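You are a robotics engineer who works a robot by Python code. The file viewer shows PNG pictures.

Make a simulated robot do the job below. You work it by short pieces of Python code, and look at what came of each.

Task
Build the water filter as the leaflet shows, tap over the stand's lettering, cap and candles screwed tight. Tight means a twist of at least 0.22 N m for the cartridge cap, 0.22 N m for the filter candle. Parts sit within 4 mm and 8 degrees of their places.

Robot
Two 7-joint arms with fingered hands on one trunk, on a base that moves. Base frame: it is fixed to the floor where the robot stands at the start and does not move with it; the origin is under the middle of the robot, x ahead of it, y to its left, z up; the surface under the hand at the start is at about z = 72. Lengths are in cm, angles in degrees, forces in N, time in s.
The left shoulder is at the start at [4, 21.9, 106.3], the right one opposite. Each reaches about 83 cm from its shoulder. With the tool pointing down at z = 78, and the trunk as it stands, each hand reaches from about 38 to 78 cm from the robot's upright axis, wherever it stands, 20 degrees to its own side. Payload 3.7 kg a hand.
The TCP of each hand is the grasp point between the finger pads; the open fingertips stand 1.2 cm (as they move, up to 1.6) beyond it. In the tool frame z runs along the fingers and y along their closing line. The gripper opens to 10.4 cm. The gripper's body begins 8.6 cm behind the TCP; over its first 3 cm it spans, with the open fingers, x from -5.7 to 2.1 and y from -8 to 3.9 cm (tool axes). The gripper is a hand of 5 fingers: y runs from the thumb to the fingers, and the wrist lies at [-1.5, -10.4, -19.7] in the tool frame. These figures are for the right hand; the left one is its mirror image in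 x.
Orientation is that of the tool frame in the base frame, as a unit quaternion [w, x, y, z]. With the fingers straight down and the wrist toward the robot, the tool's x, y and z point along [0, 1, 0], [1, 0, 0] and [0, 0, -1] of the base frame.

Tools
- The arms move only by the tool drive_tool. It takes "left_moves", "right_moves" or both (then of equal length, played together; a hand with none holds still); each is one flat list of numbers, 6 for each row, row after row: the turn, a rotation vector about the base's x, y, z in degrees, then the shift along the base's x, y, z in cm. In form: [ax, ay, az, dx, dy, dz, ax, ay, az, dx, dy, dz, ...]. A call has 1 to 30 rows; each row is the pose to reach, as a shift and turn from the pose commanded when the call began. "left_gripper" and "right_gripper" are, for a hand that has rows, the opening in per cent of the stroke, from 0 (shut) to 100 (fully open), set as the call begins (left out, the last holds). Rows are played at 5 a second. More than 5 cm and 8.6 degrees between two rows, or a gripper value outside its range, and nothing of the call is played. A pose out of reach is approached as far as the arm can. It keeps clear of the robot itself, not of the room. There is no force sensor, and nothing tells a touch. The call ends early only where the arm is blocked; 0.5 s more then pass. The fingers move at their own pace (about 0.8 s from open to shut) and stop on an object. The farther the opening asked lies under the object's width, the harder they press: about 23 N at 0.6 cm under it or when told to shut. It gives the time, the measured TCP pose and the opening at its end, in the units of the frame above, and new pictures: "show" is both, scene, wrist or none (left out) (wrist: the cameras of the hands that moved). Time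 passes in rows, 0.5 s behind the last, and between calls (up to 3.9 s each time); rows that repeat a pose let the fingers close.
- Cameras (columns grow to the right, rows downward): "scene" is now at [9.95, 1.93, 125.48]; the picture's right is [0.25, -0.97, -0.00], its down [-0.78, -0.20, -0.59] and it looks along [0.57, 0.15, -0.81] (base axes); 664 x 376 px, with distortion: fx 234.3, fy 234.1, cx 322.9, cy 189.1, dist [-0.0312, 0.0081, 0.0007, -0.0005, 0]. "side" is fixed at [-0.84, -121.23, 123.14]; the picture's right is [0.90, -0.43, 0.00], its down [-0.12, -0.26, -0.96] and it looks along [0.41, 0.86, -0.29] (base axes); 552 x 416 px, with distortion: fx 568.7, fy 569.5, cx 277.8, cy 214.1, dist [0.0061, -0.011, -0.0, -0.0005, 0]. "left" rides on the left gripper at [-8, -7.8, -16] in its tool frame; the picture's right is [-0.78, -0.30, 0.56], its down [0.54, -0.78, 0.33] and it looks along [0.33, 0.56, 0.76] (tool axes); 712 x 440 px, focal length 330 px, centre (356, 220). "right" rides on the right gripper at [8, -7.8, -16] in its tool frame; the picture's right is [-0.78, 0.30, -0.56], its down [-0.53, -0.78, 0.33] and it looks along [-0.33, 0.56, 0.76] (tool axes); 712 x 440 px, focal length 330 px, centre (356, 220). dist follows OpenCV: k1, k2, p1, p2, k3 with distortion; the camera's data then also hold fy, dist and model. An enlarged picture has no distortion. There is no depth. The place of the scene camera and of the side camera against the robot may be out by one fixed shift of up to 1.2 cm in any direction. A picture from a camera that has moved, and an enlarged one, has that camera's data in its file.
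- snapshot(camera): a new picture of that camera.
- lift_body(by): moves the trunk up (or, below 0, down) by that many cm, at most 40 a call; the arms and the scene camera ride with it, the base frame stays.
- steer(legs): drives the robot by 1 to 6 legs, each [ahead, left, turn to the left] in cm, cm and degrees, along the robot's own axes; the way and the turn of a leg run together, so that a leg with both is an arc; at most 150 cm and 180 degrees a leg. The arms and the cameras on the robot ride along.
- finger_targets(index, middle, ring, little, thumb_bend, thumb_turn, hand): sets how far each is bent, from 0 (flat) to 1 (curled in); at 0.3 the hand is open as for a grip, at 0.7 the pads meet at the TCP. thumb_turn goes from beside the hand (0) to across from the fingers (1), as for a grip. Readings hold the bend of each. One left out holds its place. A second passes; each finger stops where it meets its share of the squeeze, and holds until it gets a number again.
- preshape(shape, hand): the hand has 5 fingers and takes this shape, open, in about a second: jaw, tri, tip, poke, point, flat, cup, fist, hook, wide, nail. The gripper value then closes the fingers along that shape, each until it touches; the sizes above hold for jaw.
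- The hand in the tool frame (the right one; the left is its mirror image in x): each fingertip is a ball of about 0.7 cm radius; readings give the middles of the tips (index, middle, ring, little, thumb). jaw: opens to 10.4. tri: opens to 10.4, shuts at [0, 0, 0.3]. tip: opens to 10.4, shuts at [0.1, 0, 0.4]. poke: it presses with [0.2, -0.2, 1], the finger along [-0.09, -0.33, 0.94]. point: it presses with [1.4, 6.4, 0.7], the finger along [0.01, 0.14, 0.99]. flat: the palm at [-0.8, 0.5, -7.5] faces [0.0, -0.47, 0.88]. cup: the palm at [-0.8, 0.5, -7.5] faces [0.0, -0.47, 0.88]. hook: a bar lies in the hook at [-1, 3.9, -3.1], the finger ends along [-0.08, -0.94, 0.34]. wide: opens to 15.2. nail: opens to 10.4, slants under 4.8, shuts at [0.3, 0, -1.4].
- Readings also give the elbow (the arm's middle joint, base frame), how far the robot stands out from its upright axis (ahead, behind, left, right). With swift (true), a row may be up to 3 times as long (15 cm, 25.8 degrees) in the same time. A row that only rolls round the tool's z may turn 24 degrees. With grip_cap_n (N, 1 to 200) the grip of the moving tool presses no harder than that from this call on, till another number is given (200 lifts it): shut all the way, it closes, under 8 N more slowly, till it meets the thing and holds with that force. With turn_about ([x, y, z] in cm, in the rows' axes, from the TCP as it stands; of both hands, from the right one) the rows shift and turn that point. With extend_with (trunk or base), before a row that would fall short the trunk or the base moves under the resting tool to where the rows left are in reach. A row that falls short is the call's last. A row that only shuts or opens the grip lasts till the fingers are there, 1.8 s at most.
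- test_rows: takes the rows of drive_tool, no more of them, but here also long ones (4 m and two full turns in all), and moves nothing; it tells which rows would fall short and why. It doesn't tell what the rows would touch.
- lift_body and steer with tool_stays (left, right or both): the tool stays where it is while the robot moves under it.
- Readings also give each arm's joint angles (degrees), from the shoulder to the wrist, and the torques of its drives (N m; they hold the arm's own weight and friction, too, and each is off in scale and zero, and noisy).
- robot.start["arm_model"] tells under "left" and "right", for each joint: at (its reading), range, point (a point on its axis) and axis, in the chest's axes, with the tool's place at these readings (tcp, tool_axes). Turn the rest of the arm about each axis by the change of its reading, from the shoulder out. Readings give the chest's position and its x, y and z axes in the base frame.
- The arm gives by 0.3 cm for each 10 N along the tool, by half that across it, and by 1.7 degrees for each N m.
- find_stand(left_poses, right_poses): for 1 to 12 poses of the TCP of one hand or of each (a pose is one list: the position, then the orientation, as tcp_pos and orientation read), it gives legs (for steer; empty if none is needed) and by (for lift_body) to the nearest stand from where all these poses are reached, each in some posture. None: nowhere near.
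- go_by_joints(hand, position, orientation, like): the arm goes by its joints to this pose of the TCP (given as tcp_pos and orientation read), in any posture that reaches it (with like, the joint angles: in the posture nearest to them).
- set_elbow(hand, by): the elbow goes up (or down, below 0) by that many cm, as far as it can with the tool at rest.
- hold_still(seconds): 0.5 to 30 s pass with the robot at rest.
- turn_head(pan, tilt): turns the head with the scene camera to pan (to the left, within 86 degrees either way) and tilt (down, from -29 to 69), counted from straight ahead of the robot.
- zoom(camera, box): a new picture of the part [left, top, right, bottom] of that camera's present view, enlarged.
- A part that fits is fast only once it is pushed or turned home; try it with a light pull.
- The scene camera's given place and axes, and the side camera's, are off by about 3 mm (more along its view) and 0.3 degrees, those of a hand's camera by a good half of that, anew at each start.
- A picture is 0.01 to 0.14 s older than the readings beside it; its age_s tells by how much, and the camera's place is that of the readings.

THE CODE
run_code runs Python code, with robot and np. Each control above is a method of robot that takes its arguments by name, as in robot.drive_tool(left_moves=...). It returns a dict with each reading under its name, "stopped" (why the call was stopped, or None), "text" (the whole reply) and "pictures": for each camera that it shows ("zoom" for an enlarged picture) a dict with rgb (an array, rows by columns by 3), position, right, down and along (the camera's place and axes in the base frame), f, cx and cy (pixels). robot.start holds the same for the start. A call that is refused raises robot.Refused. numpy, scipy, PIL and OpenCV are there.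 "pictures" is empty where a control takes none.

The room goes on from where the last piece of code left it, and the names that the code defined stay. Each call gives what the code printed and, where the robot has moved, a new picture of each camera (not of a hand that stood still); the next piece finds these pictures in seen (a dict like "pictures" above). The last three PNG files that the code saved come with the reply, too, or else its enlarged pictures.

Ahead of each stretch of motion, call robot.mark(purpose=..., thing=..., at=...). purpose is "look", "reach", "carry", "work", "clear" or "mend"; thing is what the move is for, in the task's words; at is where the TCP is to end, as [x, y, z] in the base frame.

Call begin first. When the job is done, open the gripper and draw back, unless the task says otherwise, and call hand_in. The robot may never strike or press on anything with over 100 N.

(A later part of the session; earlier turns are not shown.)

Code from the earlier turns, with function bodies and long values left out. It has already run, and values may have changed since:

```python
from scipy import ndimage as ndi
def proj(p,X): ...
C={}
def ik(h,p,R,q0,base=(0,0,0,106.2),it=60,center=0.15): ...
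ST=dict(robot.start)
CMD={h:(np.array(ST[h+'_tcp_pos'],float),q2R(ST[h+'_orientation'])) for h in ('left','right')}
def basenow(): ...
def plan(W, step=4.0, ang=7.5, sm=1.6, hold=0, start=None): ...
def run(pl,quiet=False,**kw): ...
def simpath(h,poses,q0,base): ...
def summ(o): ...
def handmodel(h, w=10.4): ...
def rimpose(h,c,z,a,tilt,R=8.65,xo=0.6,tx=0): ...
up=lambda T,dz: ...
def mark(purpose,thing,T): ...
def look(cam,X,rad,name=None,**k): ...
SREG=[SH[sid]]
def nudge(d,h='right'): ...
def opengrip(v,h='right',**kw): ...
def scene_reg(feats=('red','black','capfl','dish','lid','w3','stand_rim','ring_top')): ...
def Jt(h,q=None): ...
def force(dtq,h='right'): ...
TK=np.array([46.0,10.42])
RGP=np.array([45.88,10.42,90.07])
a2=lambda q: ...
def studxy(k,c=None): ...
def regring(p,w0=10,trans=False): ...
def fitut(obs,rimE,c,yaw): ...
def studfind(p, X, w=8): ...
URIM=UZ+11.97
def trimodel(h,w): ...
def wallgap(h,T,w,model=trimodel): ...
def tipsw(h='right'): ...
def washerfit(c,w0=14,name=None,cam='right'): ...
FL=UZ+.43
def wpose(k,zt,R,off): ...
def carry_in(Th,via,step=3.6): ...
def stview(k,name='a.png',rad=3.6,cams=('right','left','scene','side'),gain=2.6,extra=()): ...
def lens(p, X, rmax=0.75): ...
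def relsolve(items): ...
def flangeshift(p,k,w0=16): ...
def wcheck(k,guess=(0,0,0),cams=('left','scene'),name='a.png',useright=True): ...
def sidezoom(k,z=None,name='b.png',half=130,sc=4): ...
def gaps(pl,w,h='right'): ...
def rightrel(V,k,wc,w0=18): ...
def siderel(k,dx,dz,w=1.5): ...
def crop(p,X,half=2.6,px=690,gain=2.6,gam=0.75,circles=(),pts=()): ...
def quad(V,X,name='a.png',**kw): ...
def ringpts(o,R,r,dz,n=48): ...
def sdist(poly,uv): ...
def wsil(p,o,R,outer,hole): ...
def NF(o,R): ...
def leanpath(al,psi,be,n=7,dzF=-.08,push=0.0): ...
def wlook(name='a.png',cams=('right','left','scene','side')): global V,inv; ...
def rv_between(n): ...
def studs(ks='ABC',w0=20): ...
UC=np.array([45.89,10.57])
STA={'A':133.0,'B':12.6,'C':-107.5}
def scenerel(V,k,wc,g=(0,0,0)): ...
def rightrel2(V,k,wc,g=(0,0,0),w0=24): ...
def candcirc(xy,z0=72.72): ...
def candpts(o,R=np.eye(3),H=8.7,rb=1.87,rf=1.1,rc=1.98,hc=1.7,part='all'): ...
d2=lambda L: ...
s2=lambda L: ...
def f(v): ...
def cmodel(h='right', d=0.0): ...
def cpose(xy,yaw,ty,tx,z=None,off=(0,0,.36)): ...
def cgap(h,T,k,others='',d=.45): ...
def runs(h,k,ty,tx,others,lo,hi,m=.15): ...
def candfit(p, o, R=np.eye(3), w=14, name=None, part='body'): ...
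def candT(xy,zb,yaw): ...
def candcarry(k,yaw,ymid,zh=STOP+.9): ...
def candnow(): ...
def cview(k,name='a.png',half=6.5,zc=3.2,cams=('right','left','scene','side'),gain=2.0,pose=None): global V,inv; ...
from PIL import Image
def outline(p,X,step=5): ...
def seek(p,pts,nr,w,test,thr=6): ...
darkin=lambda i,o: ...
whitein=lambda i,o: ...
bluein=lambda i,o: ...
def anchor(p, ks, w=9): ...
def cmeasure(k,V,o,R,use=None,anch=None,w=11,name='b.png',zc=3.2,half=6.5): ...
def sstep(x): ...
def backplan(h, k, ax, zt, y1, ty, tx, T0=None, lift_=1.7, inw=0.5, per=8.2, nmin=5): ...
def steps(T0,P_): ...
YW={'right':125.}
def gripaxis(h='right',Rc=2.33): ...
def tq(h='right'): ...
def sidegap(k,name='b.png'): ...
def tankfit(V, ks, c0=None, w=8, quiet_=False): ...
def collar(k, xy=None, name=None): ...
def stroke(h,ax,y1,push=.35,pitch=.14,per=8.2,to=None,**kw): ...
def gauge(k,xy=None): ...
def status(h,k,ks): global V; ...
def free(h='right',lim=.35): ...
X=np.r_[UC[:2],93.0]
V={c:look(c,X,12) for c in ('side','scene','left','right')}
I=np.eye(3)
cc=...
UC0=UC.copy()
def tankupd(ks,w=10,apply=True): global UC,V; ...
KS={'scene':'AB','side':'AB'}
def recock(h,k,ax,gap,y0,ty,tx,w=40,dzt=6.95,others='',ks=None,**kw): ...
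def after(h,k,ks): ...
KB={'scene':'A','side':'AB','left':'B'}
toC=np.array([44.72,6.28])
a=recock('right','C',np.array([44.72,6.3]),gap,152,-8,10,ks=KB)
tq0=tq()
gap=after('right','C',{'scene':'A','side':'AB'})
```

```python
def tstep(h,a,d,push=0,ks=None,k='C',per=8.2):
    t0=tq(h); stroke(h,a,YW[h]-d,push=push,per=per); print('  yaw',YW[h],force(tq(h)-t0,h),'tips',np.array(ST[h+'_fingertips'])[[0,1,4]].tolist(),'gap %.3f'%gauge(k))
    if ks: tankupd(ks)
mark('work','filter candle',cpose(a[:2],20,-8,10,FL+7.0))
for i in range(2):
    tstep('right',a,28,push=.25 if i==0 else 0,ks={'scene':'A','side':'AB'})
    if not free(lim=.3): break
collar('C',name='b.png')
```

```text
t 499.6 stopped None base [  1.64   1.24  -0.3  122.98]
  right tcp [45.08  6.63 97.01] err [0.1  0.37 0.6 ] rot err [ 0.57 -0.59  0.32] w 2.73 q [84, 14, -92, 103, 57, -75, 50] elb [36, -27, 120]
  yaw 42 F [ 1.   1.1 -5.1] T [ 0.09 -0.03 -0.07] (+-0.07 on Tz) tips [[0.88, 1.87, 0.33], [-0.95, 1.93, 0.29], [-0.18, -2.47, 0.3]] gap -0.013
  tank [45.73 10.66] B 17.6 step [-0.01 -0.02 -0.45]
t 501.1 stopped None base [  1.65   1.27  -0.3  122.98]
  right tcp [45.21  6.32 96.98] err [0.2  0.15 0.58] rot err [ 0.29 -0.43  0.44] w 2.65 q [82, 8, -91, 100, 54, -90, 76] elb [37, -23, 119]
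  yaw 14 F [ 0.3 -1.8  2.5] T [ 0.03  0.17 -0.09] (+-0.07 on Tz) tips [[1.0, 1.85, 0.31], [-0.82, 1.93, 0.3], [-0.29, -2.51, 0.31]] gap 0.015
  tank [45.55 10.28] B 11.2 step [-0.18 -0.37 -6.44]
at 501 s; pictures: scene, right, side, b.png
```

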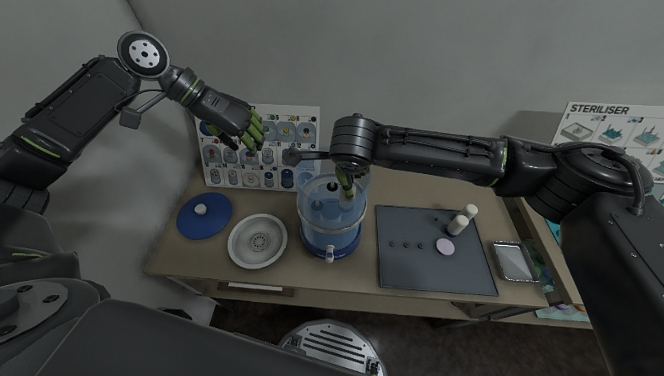

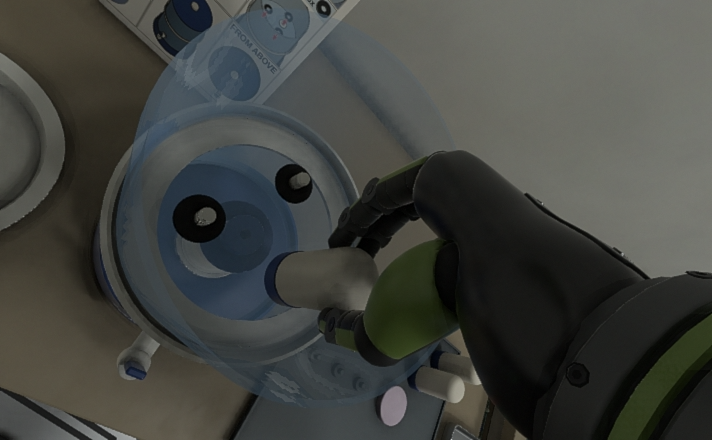

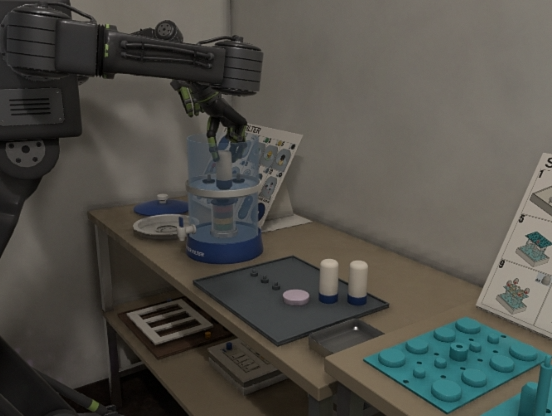

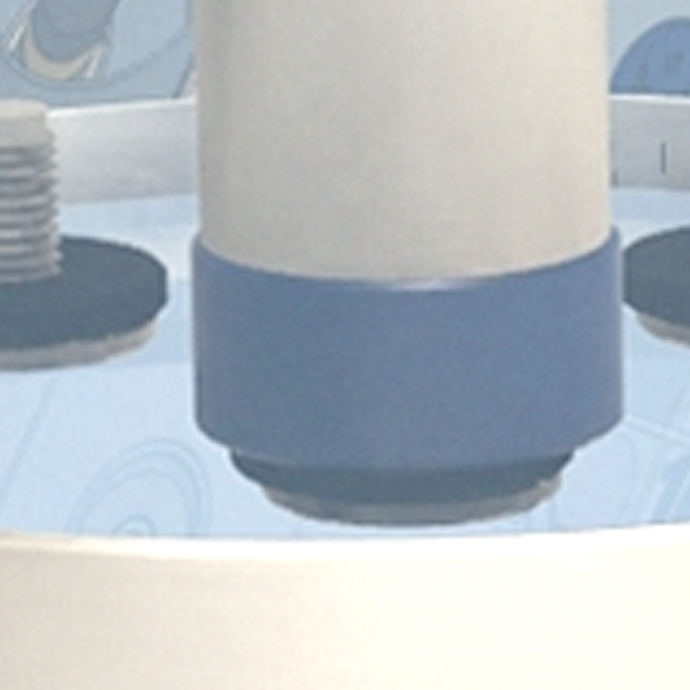

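```python
def tankgrid(ks,rng=6):
    # coarse search, then fine fit
    global UC,V
    V={c:look(c,np.r_[RGP[:2],FL],7.5) for c in ks}; G={c:ndi.gaussian_filter(V[c]['rgb'].astype(float).sum(2),1.2) for c in ks}; best=(-1e9,)
    t=np.linspace(0,2*np.pi,24,endpoint=False); e=np.c_[np.cos(t),np.sin(t),0*t]
    for dB in np.arange(14.6-12,14.6+12,1.):
        for dx in np.arange(-.5,.51,.1):
            for dy in np.arange(-.5,.51,.1):
                sc=0
                for c,kk in ks.items():
                    if c=='side': continue
                    for k in kk:
                        an=np.radians(STA[k]-STA['B']+dB); s=np.r_[RGP[:2]+[dx,dy]+4.3*np.array([np.cos(an),np.sin(an)]),FL+.2]
                        q=proj(V[c],np.vstack([s+e*1.5,s+e*1.75]))-.5; g=ndi.map_coordinates(G[c],[q[:,1],q[:,0]],order=1,mode='nearest'); d=g[24:]-g[:24]; sc+=(np.sign(d)*np.sqrt(np.abs(d))).sum()
                if sc>best[0]: best=(sc,dB,dx,dy)
    d=best[1]-STA['B']
    for k in STA: STA[k]+=d
    UC=UC.copy(); UC[:2]=RGP[:2]+best[2:]; v=tankfit(V,ks,w=5,quiet_=True); UC[:2]+=v[:2]
    for k in STA: STA[k]+=v[2]
    print('  tank',UC[:2].round(2),'B %.1f'%STA['B'],'studs',{k:studxy(k,UC).round(2).tolist() for k in 'ABC'})
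for ks in ({'right':'AB'},{'scene':'AB'},{'scene':'AB','right':'AB','side':'AB'}): tankgrid(ks)
X=np.r_[UC[:2],93.0]
V={c:look(c,X,12) for c in ('side','scene','left','right')}
cc=[ringpts(np.r_[UC[:2],URIM],I,8.8,0,120),ringpts(np.r_[RGP[:2],90.07],I,9.45,0,120)]+[ringpts(np.r_[studxy(k,UC),FL+.36],I,1.6,0) for k in 'ABC']
inv=quad(V,X,half=12,gain=2.0,gam=.9,circles=cc); print(gauge('C'))
```

```text
tank [45.86 10.15] B 10.3 studs {'A': [43.06, 13.41], 'B': [50.09, 10.92], 'C': [44.41, 6.11]}
  tank [46.29 10.53] B 10.3 studs {'A': [43.49, 13.8], 'B': [50.52, 11.3], 'C': [44.83, 6.49]}
  tank [45.86 10.2 ] B 9.8 studs {'A': [43.09, 13.48], 'B': [50.1, 10.93], 'C': [44.37, 6.17]}
0.14969380041593128
at 501 s; pictures: a.png
```

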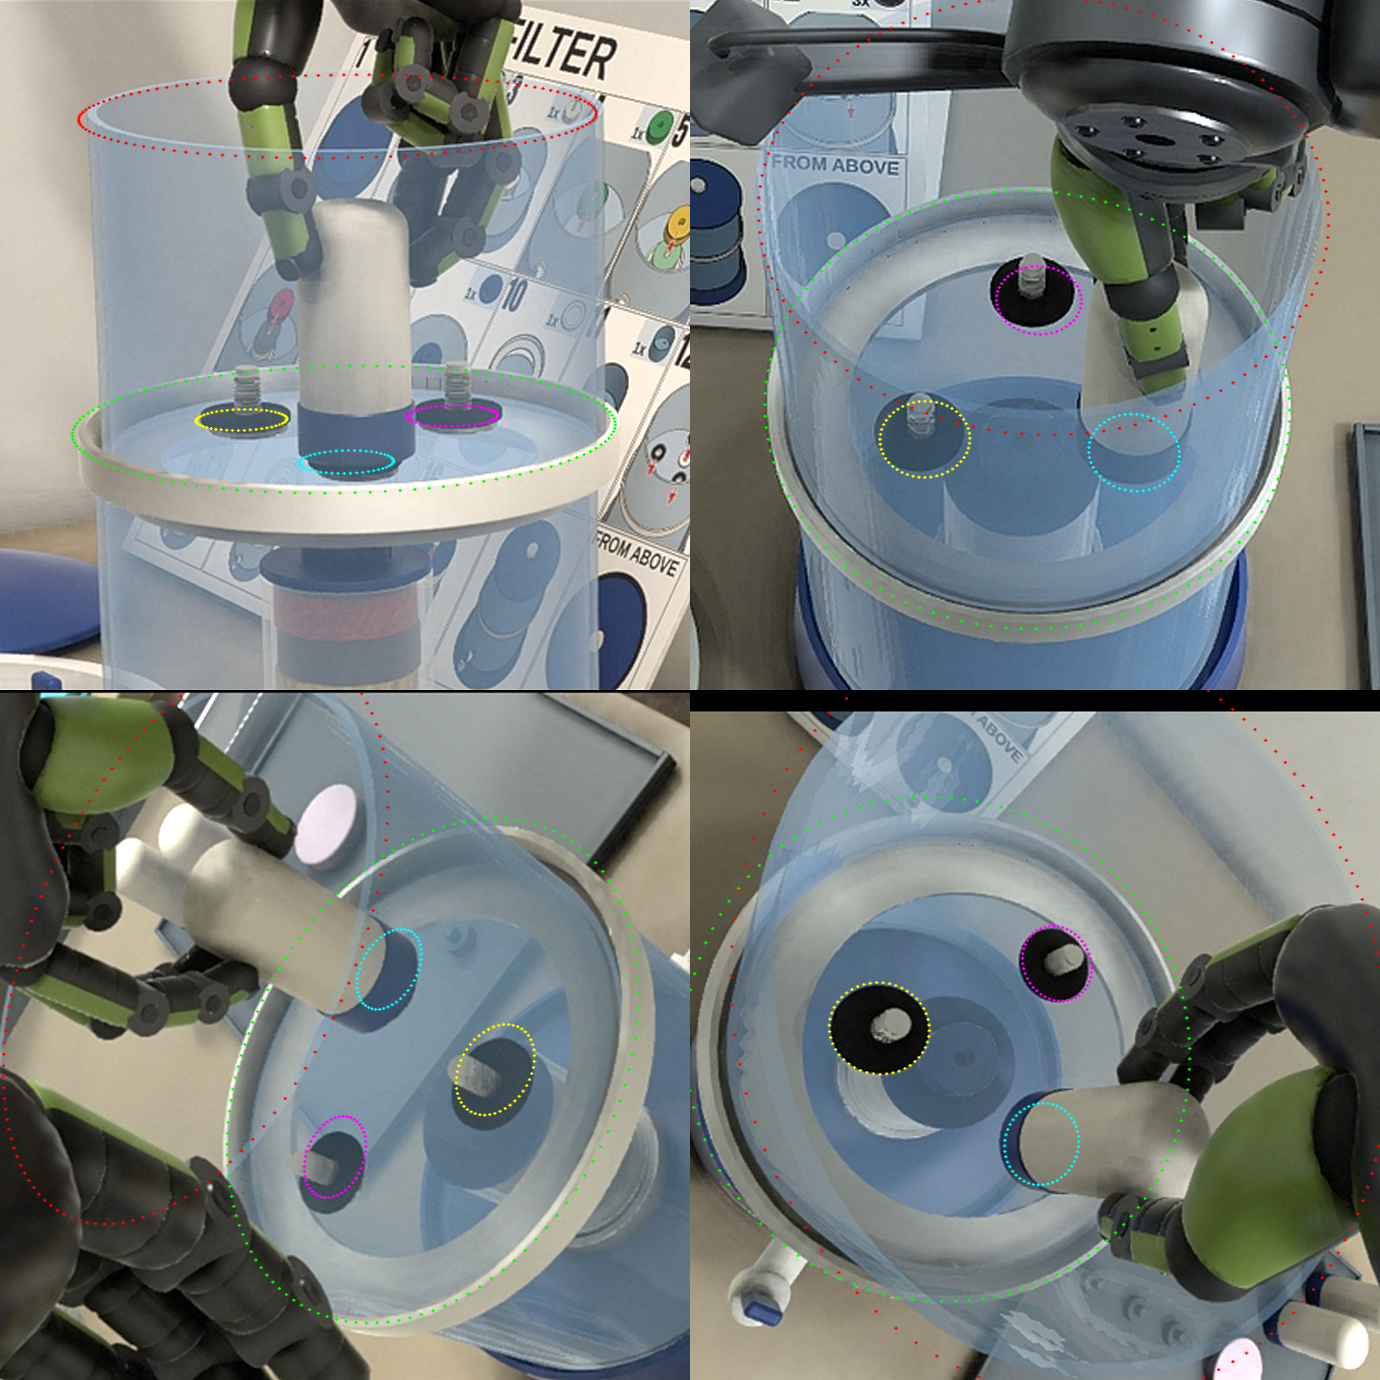

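```python
tankgrid({'scene':'AB'})
a2=gripaxis(); print(a,a2); tqA=tq()
mark('work','filter candle',cpose(a[:2],0,-8,10,FL+6.7))
run({'right':[nudge((.1,-.03,-.35))]},quiet=True)
stroke('right',a2[:2]+[.1,-.03],0,push=0,per=5,to=a2[:2]+[.25,-.08])
print(force(tq()-tqA),np.array(ST['right_fingertips'])[[0,1,4]].tolist()); tankgrid({'scene':'AB'}); print(gauge('C'))
X=np.r_[UC[:2],93.0]
def overview(z=93,half=12,cams=('side','scene','left','right')):
    global V,inv
    X=np.r_[RGP[:2],z]; V={c:look(c,X,half) for c in cams}
    cc=[ringpts(np.r_[UC[:2],URIM],I,8.8,0,120),ringpts(np.r_[RGP[:2],90.07],I,9.45,0,120)]+[ringpts(np.r_[studxy(k,UC),FL+.36],I,1.6,0) for k in 'ABC']
    inv=quad(V,X,half=half,gain=2.0,gam=.9,circles=cc)
overview()
```

```text
tank [46.29 10.53] B 10.3 studs {'A': [43.49, 13.8], 'B': [50.52, 11.3], 'C': [44.83, 6.49]}
[44.8   6.16  2.34] [44.77  6.02  2.27]
t 502.7 stopped None base [  1.78   1.39  -0.29 122.7 ]
  right tcp [45.39  6.64 96.83] err [0.1  0.61 0.79] rot err [ 0.08 -0.68  0.74] w 2.61 q [82, 5, -91, 96, 54, -96, 87] elb [37, -22, 119]
F [ 1.1 -3.3 -3.7] T [ 0.11 -0.02  0.01] (+-0.07 on Tz) [[0.85, 1.6, 0.28], [-0.78, 1.87, 0.26], [-1.0, -2.61, 0.2]]
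  tank [46.5  10.35] B 8.8 studs {'A': [43.79, 13.69], 'B': [50.75, 11.01], 'C': [44.94, 6.35]}
-0.011368616744122165
at 503 s; pictures: scene, right, side, a.png
```

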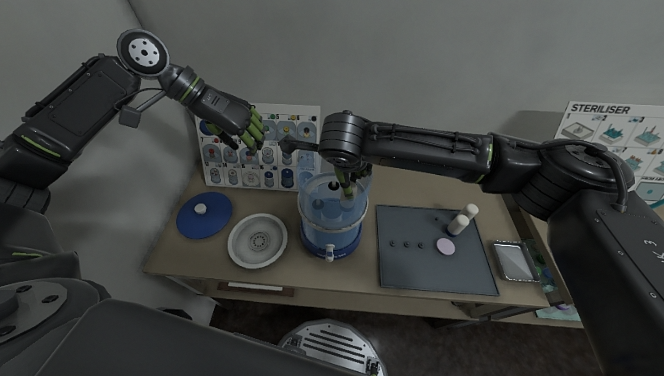

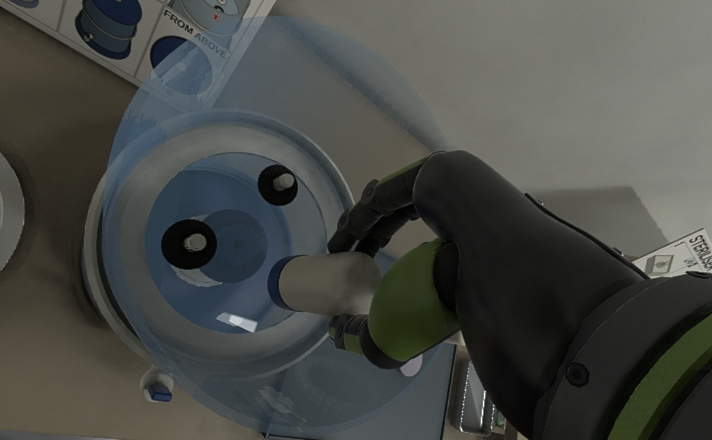

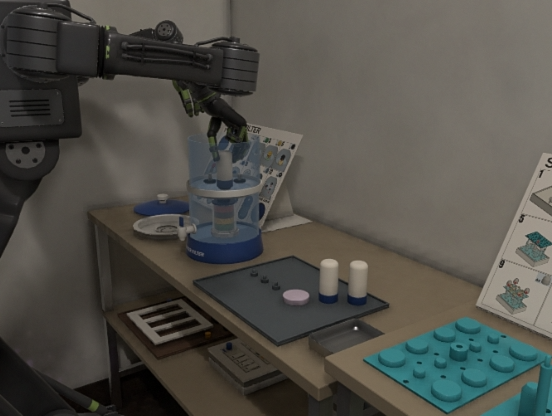

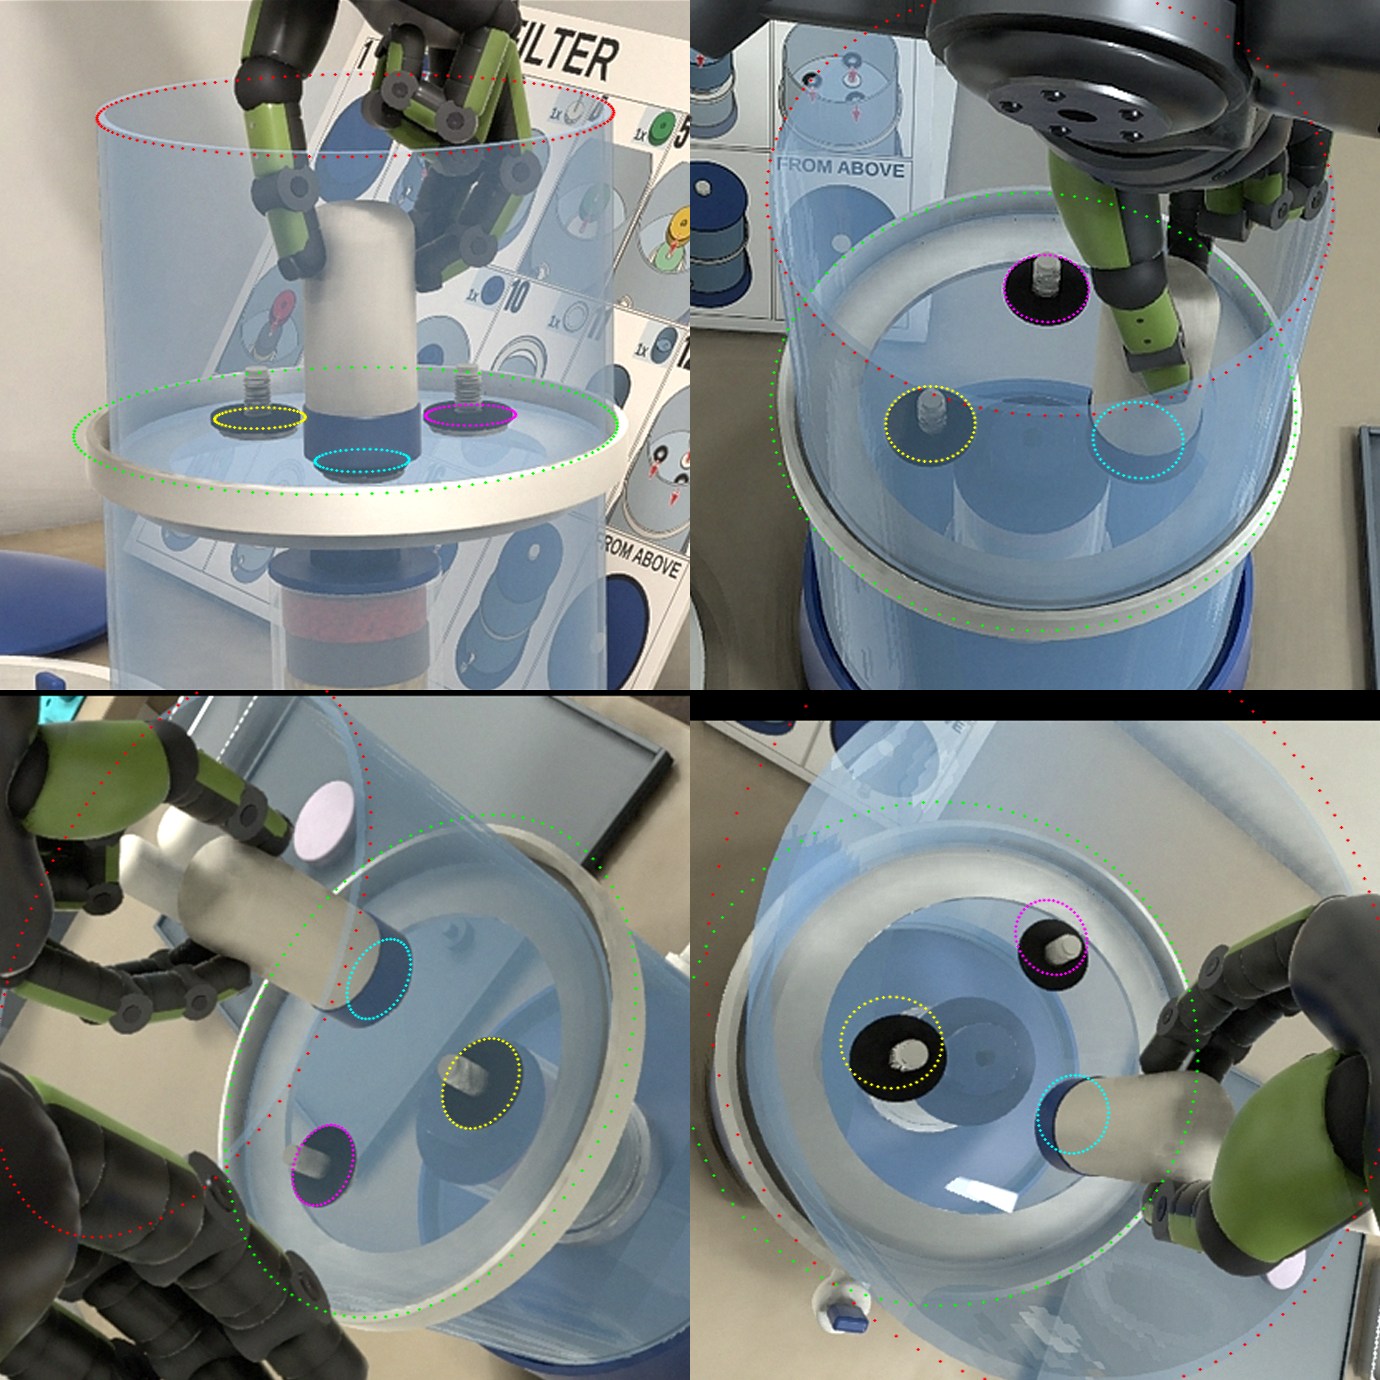

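```python
tqA=np.mean([tq()],0)
T1=nudge((-.1,.3,.9))
mark('clear','filter candle',T1)
run({'right':[T1]},right_gripper=40)
print('wrench released:',force(tqA-tq()),(tqA-tq()).round(2),np.array(ST['right_fingertips'])[[0,1,4]].tolist())
tankgrid({'scene':'AB'}); print(gauge('C')); overview()
```

```text
t 503.3 stopped None base [  1.92   1.16  -0.33 122.86]
  right tcp [45.28  6.42 96.86] err [ 0.09  0.09 -0.08] rot err [-0.08 -0.17 -0.18] w 3.27 q [82, 4, -90, 96, 55, -98, 88] elb [37, -22, 119]
wrench released: F [  1.9  -5.2 -14.6] T [ 0.19  0.06 -0.22] (+-0.07 on Tz) [-5.92  3.95 -4.77 -1.67  0.67 -0.86  0.08] [[0.84, 1.91, 0.35], [-0.79, 2.05, 0.3], [-0.95, -2.93, 0.23]]
  tank [46.52 10.26] B 6.5 studs {'A': [43.94, 13.7], 'B': [50.79, 10.75], 'C': [44.8, 6.32]}
-0.00252276149200327
at 503 s; pictures: scene, right, side, a.png
```

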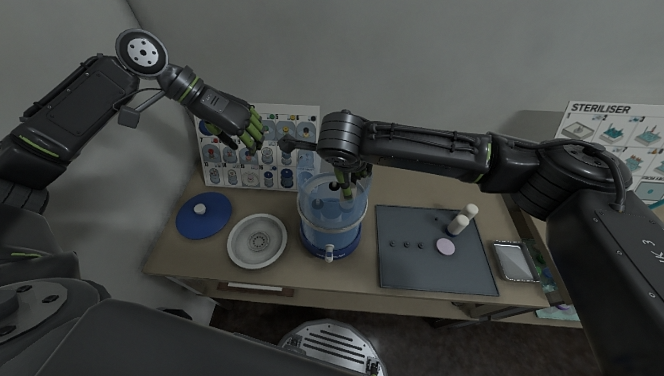

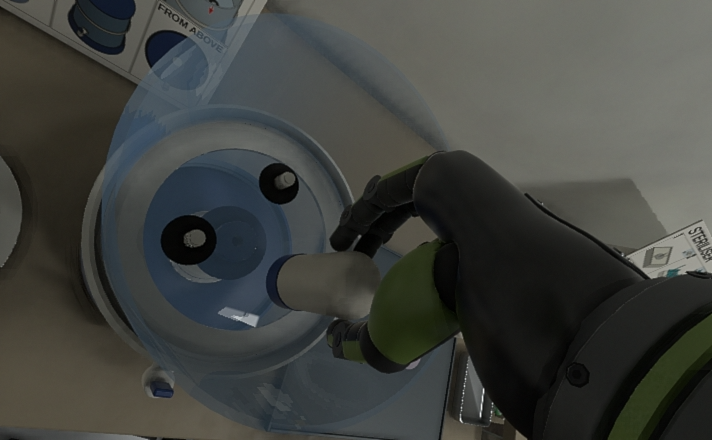

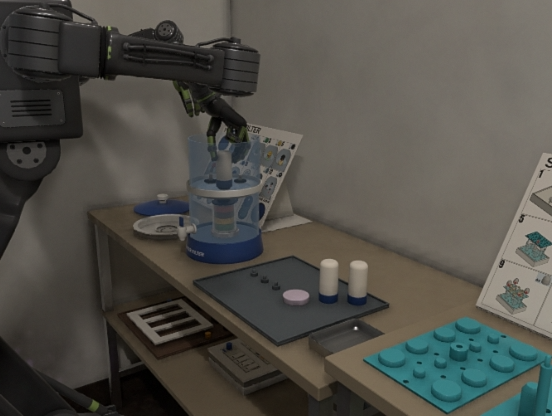

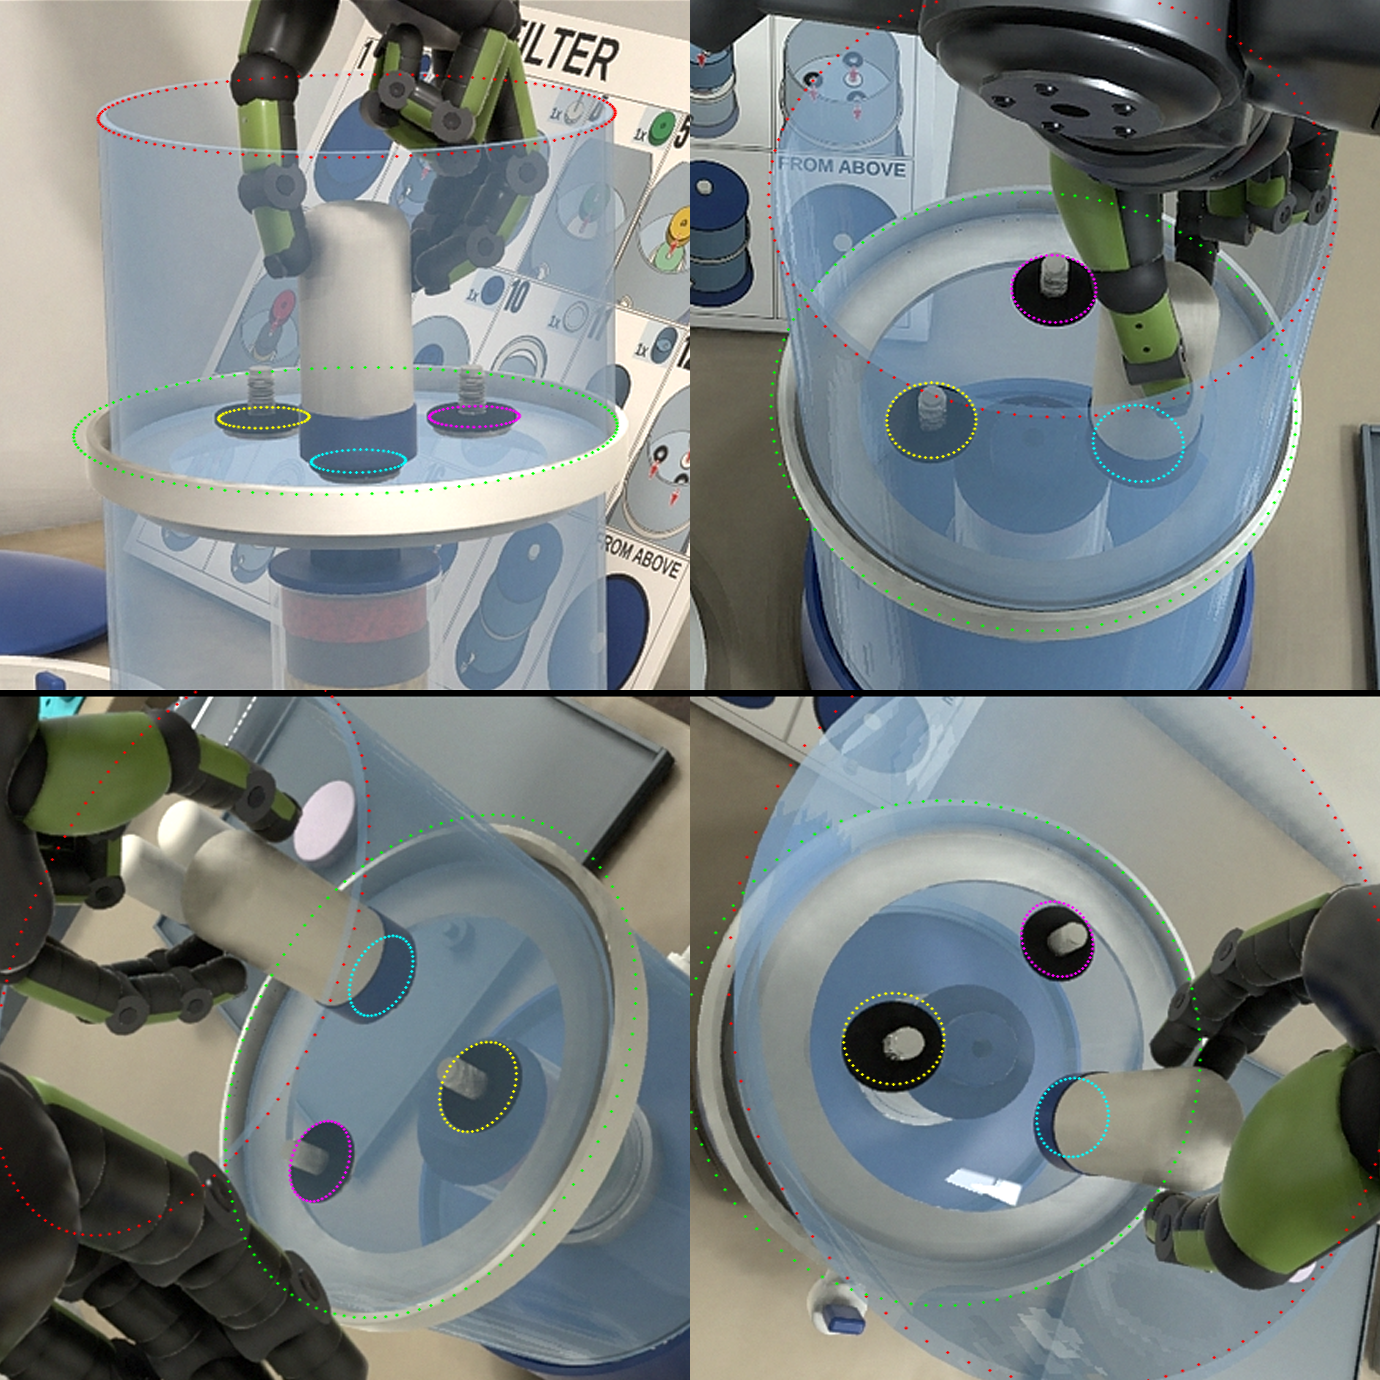

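```python
r=robot.snapshot(camera='side'); print(r['text'][:1500]); print([k for k in r])
np.set_printoptions(linewidth=200)
print(Jt('right').round(3))
Image.new('RGB',(8,8)).save('n.png')
```

```text
taken
['stopped', 'text', 'taken', 'pictures']
[[ 0.26 -0.    0.4  -0.01 -1.    0.  ]
 [ 0.27 -0.43 -0.04 -0.13  0.   -0.99]
 [ 0.06  0.2   0.3   0.99 -0.08 -0.13]
 [-0.28  0.11  0.04  0.13  0.01  0.99]
 [-0.21 -0.01 -0.07 -0.03  1.   -0.01]
 [ 0.    0.22 -0.01  0.89  0.03  0.46]
 [ 0.01  0.04  0.    0.46 -0.13 -0.88]]
at 503 s; pictures: n.png
```

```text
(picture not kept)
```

```python
print({k:(v if not isinstance(v,str) else '') for k,v in ST.items() if k.startswith('right')})
print({k:np.round(v,2).tolist() for k,v in C.items()})
X=np.r_[RGP[:2],79.]; V={c:look(c,X,12) for c in ('side','scene')}
cc=[ringpts(np.r_[C['stand_rim'][:3]],I,C['stand_rim'][3],0,120),ringpts(np.r_[TK[:2],80],I,8.8,0,120)]
inv=quad(V,X,half=13,gain=2.3,gam=.9,circles=cc)
```

```text
{'right_tcp_pos': [45.28, 6.42, 96.86], 'right_orientation': [-0.011, 0.708, 0.697, -0.11], 'right_gripper_width': 3.27, 'right_shape': '', 'right_bend': [0.62, 0.6, 1.0, 1.0, 0.54, 1.0], 'right_fingertips': [[0.84, 1.91, 0.35], [-0.79, 2.05, 0.3], [-2.69, -0.44, -6.55], [-3.6, -0.58, -6.93], [-0.95, -2.93, 0.23]], 'right_joint angles': [82.4, 4.4, -90.5, 96.1, 55.0, -97.6, 87.9], 'right_joint torques': [15.65, -1.0, 5.52, -0.5, -0.51, -0.28, 0.02], 'right_elbow': [36.83, -21.53, 118.82], "right joints allow a turn about the tool's z of": [80.0, -160.0]}
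{'lt_rim': [75.08, -15.38, 84.59, 8.79], 'ut_rim': [76.31, -34.87, 84.31, 8.8], 'lt_seat': [75.05, -15.4, 73.64, 3.59], 'stand_rim': [45.91, 10.27, 77.05, 9.47], 'stand_bot': [45.53, 9.97, 72.62, 9.95], 'ring_top': [45.88, 10.42, 90.07, 9.44], 'ring_in': [45.88, 10.42, 88.85, 6.6], 'lt_bot': [74.93, -15.34, 72.56, 8.76], 'green': [41.21, -34.29, 74.28, 2.53], 'red': [39.94, -26.68, 74.29, 2.53], 'black': [36.82, -17.46, 74.28, 2.53], 'yellow': [57.44, -15.75, 74.27, 2.54], 'pad': [48.23, -25.27, 74.12, 2.7], 'capfl': [49.6, -32.89, 73.08, 3.0], 'w1': [45.68, -9.68, 73.85, 1.62], 'w2': [46.41, -14.01, 73.86, 1.62], 'w3': [47.16, -18.36, 73.87, 1.6], 'sleeve': [39.14, -10.14, 79.95, 3.0], 'stem_top': [54.5, -8.62, 74.56, 2.71], 'stem_base': [51.67, -8.2, 73.91, 3.11], 'dish': [36.24, 31.38, 74.42, 9.21], 'lid': [40.93, 53.77, 72.75, 9.31], 'knob': [40.56, 52.61, 77.53, 1.75]}
at 503 s; pictures: a.png
```

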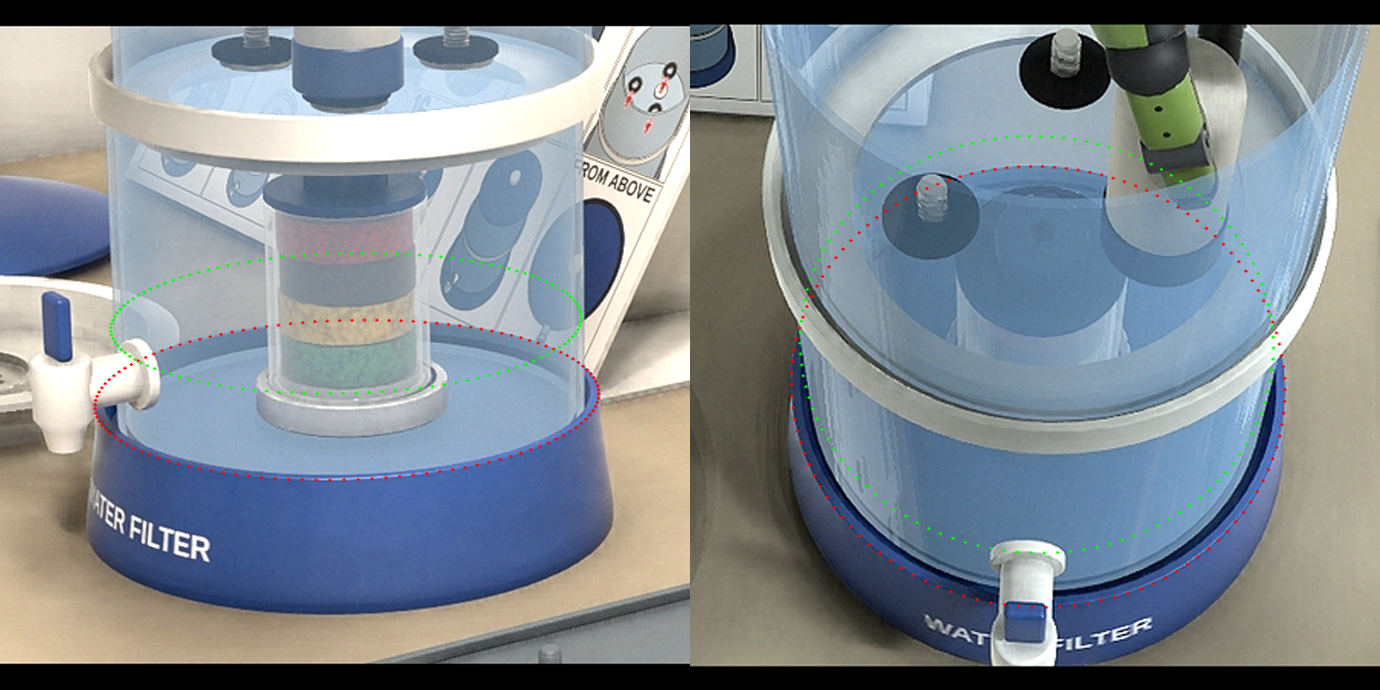

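```python
sid=scene_reg(('dish','lid','pad','stand_rim')); print(SREG[0])
for c in ('scene','side','left'):
    p=look(c,C['ring_top'],11); print(c,end=''); regring(p,w0=12)
tankgrid({'scene':'AB'})
def handgap(Tl,Tr,wl=3.7,d=.5,ml=None,mr=None):
    Sl=handmodel('left',wl) if ml is None else ml; Sr=cmodel('right',d) if mr is None else mr
    Xl=Tl[0]+Sl[:,:3]@Tl[1].T; Xr=Tr[0]+Sr[:,:3]@Tr[1].T
    return float((np.linalg.norm(Xl[:,None]-Xr[None],axis=2)-Sl[:,3][:,None]-Sr[:,3][None]).min())
sB=studxy('B',UC0); sCn=studxy('C',UC)
for a_ in (60,75,90,105,120,140,160):
    for tilt,tx in ((20,0),(20,-15),(35,-15)):
        Tl=rimpose('left',UC,URIM-1.0,a_,tilt,tx=tx); q,e,m,el=ik('left',*Tl,ST['left_joint angles'],basenow(),it=100)
        print(a_,tilt,tx,'ik %.1f m%d'%(e,m),el.round(),'C',[round(handgap(Tl,cpose(sCn,y,-8,10,96.9)),1) for y in (70,45,20,0)],'B',[round(handgap(Tl,cpose(sB,y,-14,-24,96.9)),1) for y in (110,70,30,-10)],[round(handgap(Tl,cpose(sB,y,-20,0,96.9)),1) for y in (160,120,80)])
Image.new('RGB',(8,8)).save('n.png')
```

```text
shot s208 [ 0.14  0.06  0.14  0.07 -0.14  0.03] rms 0.28
[ 0.14  0.06  0.14  0.07 -0.14  0.03]
scene ring (array([46.25, 10.31, 90.07,  9.44]), 0.23) 37
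side ring (array([46.19, 10.98, 90.07,  9.44]), 0.52) 27
left ring (array([46.3 , 10.32, 90.07,  9.44]), 0.19) 28
  tank [46.5  10.27] B 6.6 studs {'A': [43.91, 13.71], 'B': [50.77, 10.76], 'C': [44.78, 6.33]}
60 20 0 ik 0.0 m35 [ 27.  45. 114.] C [2.5, 2.2, 2.5, 3.6] B [-0.7, -1.3, -1.2, -1.6] [-1.1, -1.7, -1.9]
60 20 -15 ik 0.0 m25 [ 27.  44. 111.] C [3.2, 3.3, 3.4, 4.4] B [-0.1, -1.0, -0.7, -1.1] [-0.4, -0.7, -1.1]
60 35 -15 ik 0.0 m30 [ 24.  44. 107.] C [3.2, 3.4, 3.5, 4.7] B [0.0, -0.7, -0.5, -0.8] [-0.3, -0.4, -1.4]
75 20 0 ik 0.0 m39 [ 23.  48. 113.] C [2.5, 2.1, 2.9, 3.6] B [-0.3, -0.0, -1.0, -1.4] [-0.5, -1.2, -1.6]
75 20 -15 ik 0.0 m37 [ 22.  46. 109.] C [3.2, 3.2, 3.9, 4.5] B [0.3, 0.4, 0.0, -0.5] [0.1, -0.2, -1.2]
75 35 -15 ik 0.0 m41 [ 18.  47. 106.] C [3.2, 3.3, 4.0, 4.3] B [0.5, 0.8, 0.3, -0.5] [0.5, -0.2, -0.8]
90 20 0 ik 0.0 m27 [ 20.  50. 113.] C [1.9, 2.1, 3.3, 1.9] B [0.2, 0.6, -0.2, -2.3] [-0.1, -0.6, -1.4]
90 20 -15 ik 0.0 m33 [ 18.  49. 109.] C [2.9, 3.2, 4.3, 2.8] B [0.9, 1.2, 0.8, -1.1] [1.2, -0.2, -0.5]
90 35 -15 ik 0.0 m25 [ 14.  50. 109.] C [2.9, 3.2, 4.4, 2.6] B [1.2, 1.5, 1.1, -1.5] [1.6, -0.1, -0.6]
105 20 0 ik 0.0 m15 [ 19.  51. 114.] C [1.4, 2.1, 2.9, 0.6] B [1.2, 1.3, 0.4, -2.8] [0.7, -0.1, -0.9]
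105 20 -15 ik 0.0 m19 [ 14.  52. 113.] C [2.4, 3.2, 3.8, 1.8] B [1.9, 2.0, 1.5, -2.5] [2.1, 0.6, -0.2]
105 35 -15 ik 0.0 m11 [ 12.  53. 114.] C [2.3, 3.2, 3.5, 1.1] B [2.2, 2.3, 2.0, -2.3] [2.1, 0.8, 0.1]
120 20 0 ik 0.0 m6 [ 20.  50. 114.] C [0.8, 2.2, 0.9, -0.4] B [2.3, 1.7, 1.0, -2.6] [1.4, 0.7, -0.1]
120 20 -15 ik 0.0 m6 [ 14.  52. 113.] C [1.9, 3.2, 2.2, 0.9] B [2.9, 2.7, 1.9, -2.5] [2.0, 1.4, 0.7]
120 35 -15 ik 0.0 m0 [ 13.  52. 111.] C [1.9, 3.2, 2.0, 0.4] B [3.3, 2.9, 1.0, -2.5] [2.1, 1.7, 1.2]
140 20 0 ik 0.0 m0 [ 26.  47. 116.] C [0.4, 1.5, -0.8, -0.9] B [3.2, 2.3, -0.6, -5.8] [1.7, 1.0, 1.1]
140 20 -15 ik 2.8 m2 [ 19.  50. 111.] C [1.5, 2.9, 0.6, 0.2] B [3.9, 3.4, -0.3, -4.3] [2.3, 2.0, 2.2]
140 35 -15 ik 5.0 m3 [ 23.  45. 108.] C [1.6, 2.6, 0.1, 1.3] B [4.1, 3.6, -2.5, -4.8] [2.4, 2.0, 2.7]
160 20 0 ik 0.0 m2 [ 33.  39. 126.] C [0.5, -0.9, -1.3, -0.8] B [3.6, 2.9, -2.2, -4.3] [2.3, 1.3, 0.4]
160 20 -15 ik 2.8 m1 [ 33.  39. 120.] C [1.5, 0.7, -0.2, 0.9] B [4.5, 4.0, -2.1, -4.9] [2.9, 2.3, 1.1]
160 35 -15 ik 2.1 m3 [ 6. 17. 92.] C [1.5, 0.0, 1.0, 0.7] B [4.6, 2.8, -1.6, -2.6] [3.0, 2.3, 0.0]
at 503 s; pictures: n.png
```

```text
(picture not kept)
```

```python
def both(Pl,Pr,late=None):
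    n=max(len(Pl),len(Pr)); pad=lambda P_,h:([CMD[h]]*(n-len(P_))+list(P_)) if late==h else list(P_)+[P_[-1]]*(n-len(P_))
    return {'left':pad(Pl,'left'),'right':pad(Pr,'right')}
TL=rimpose('left',UC,URIM-1.0,88,20,tx=-10)
Pl=plan({'left':[up(TL,3.6),TL+(1.3,)]},step=3.0)['left']
axC=studxy('C',UC)+[.1,-.08]
Pr=backplan('right','C',axC,FL+.36+6.95,62,-8,10,lift_=1.2,inw=.3)
pl=both(Pl,Pr); print(len(Pl),len(Pr),[round(handgap(a_,b_),1) for a_,b_ in zip(pl['left'],pl['right'])],[round(float(cgap('right',T,'C')),2) for T in Pr],steps(CMD['right'],Pr))
print(summ(simpath('left',Pl,ST['left_joint angles'],basenow())))
mark('reach','upper tank',TL)
run(pl,left_gripper=34,right_gripper=41); YW['right']=62
print(ST['right_fingertips'],ST['right_bend'],ST['left_fingertips'])
overview(z=97)
```

```text
9 9 [7.9, 7.3, 6.9, 6.7, 4.1, 3.0, 2.8, 2.7, 2.7] [0.47, 1.14, 1.1, 0.93, 0.74, 0.49, 0.32, 0.22, 0.19] (np.float64(7.8), np.float64(0.6))
err 0.00 margin 32 elbow 104..111 v 46..49 z>111
t 505.6 stopped None base [  1.74   1.16  -0.3  122.96]
  left tcp [ 46.23  19.41 100.12] err [0.03 0.47 0.05] rot err [ 0.01 -0.27  0.41] w 3.52 q [41, 60, -39, 111, 101, -62, -66] elb [18, 49, 111]
  right tcp [44.97  6.47 97.19] err [ 0.1   0.14 -0.  ] rot err [ 0.28 -0.38 -0.02] w 4.35 q [83, 16, -91, 103, 64, -68, 26] elb [36, -28, 120]
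[[0.72, 2.74, 0.46], [-0.79, 2.85, 0.41], [-2.44, -0.71, -5.64], [-3.58, -0.93, -6.08], [0.0, -2.92, 0.27]] [0.54, 0.54, 0.95, 0.96, 0.53, 1.0] [[-0.64, 2.37, 0.42], [1.15, 2.54, 0.38], [2.8, 2.49, 0.0], [4.23, 2.69, -1.29], [-0.03, -2.58, 0.34]]
at 506 s; pictures: scene, right, left, side, a.png
```

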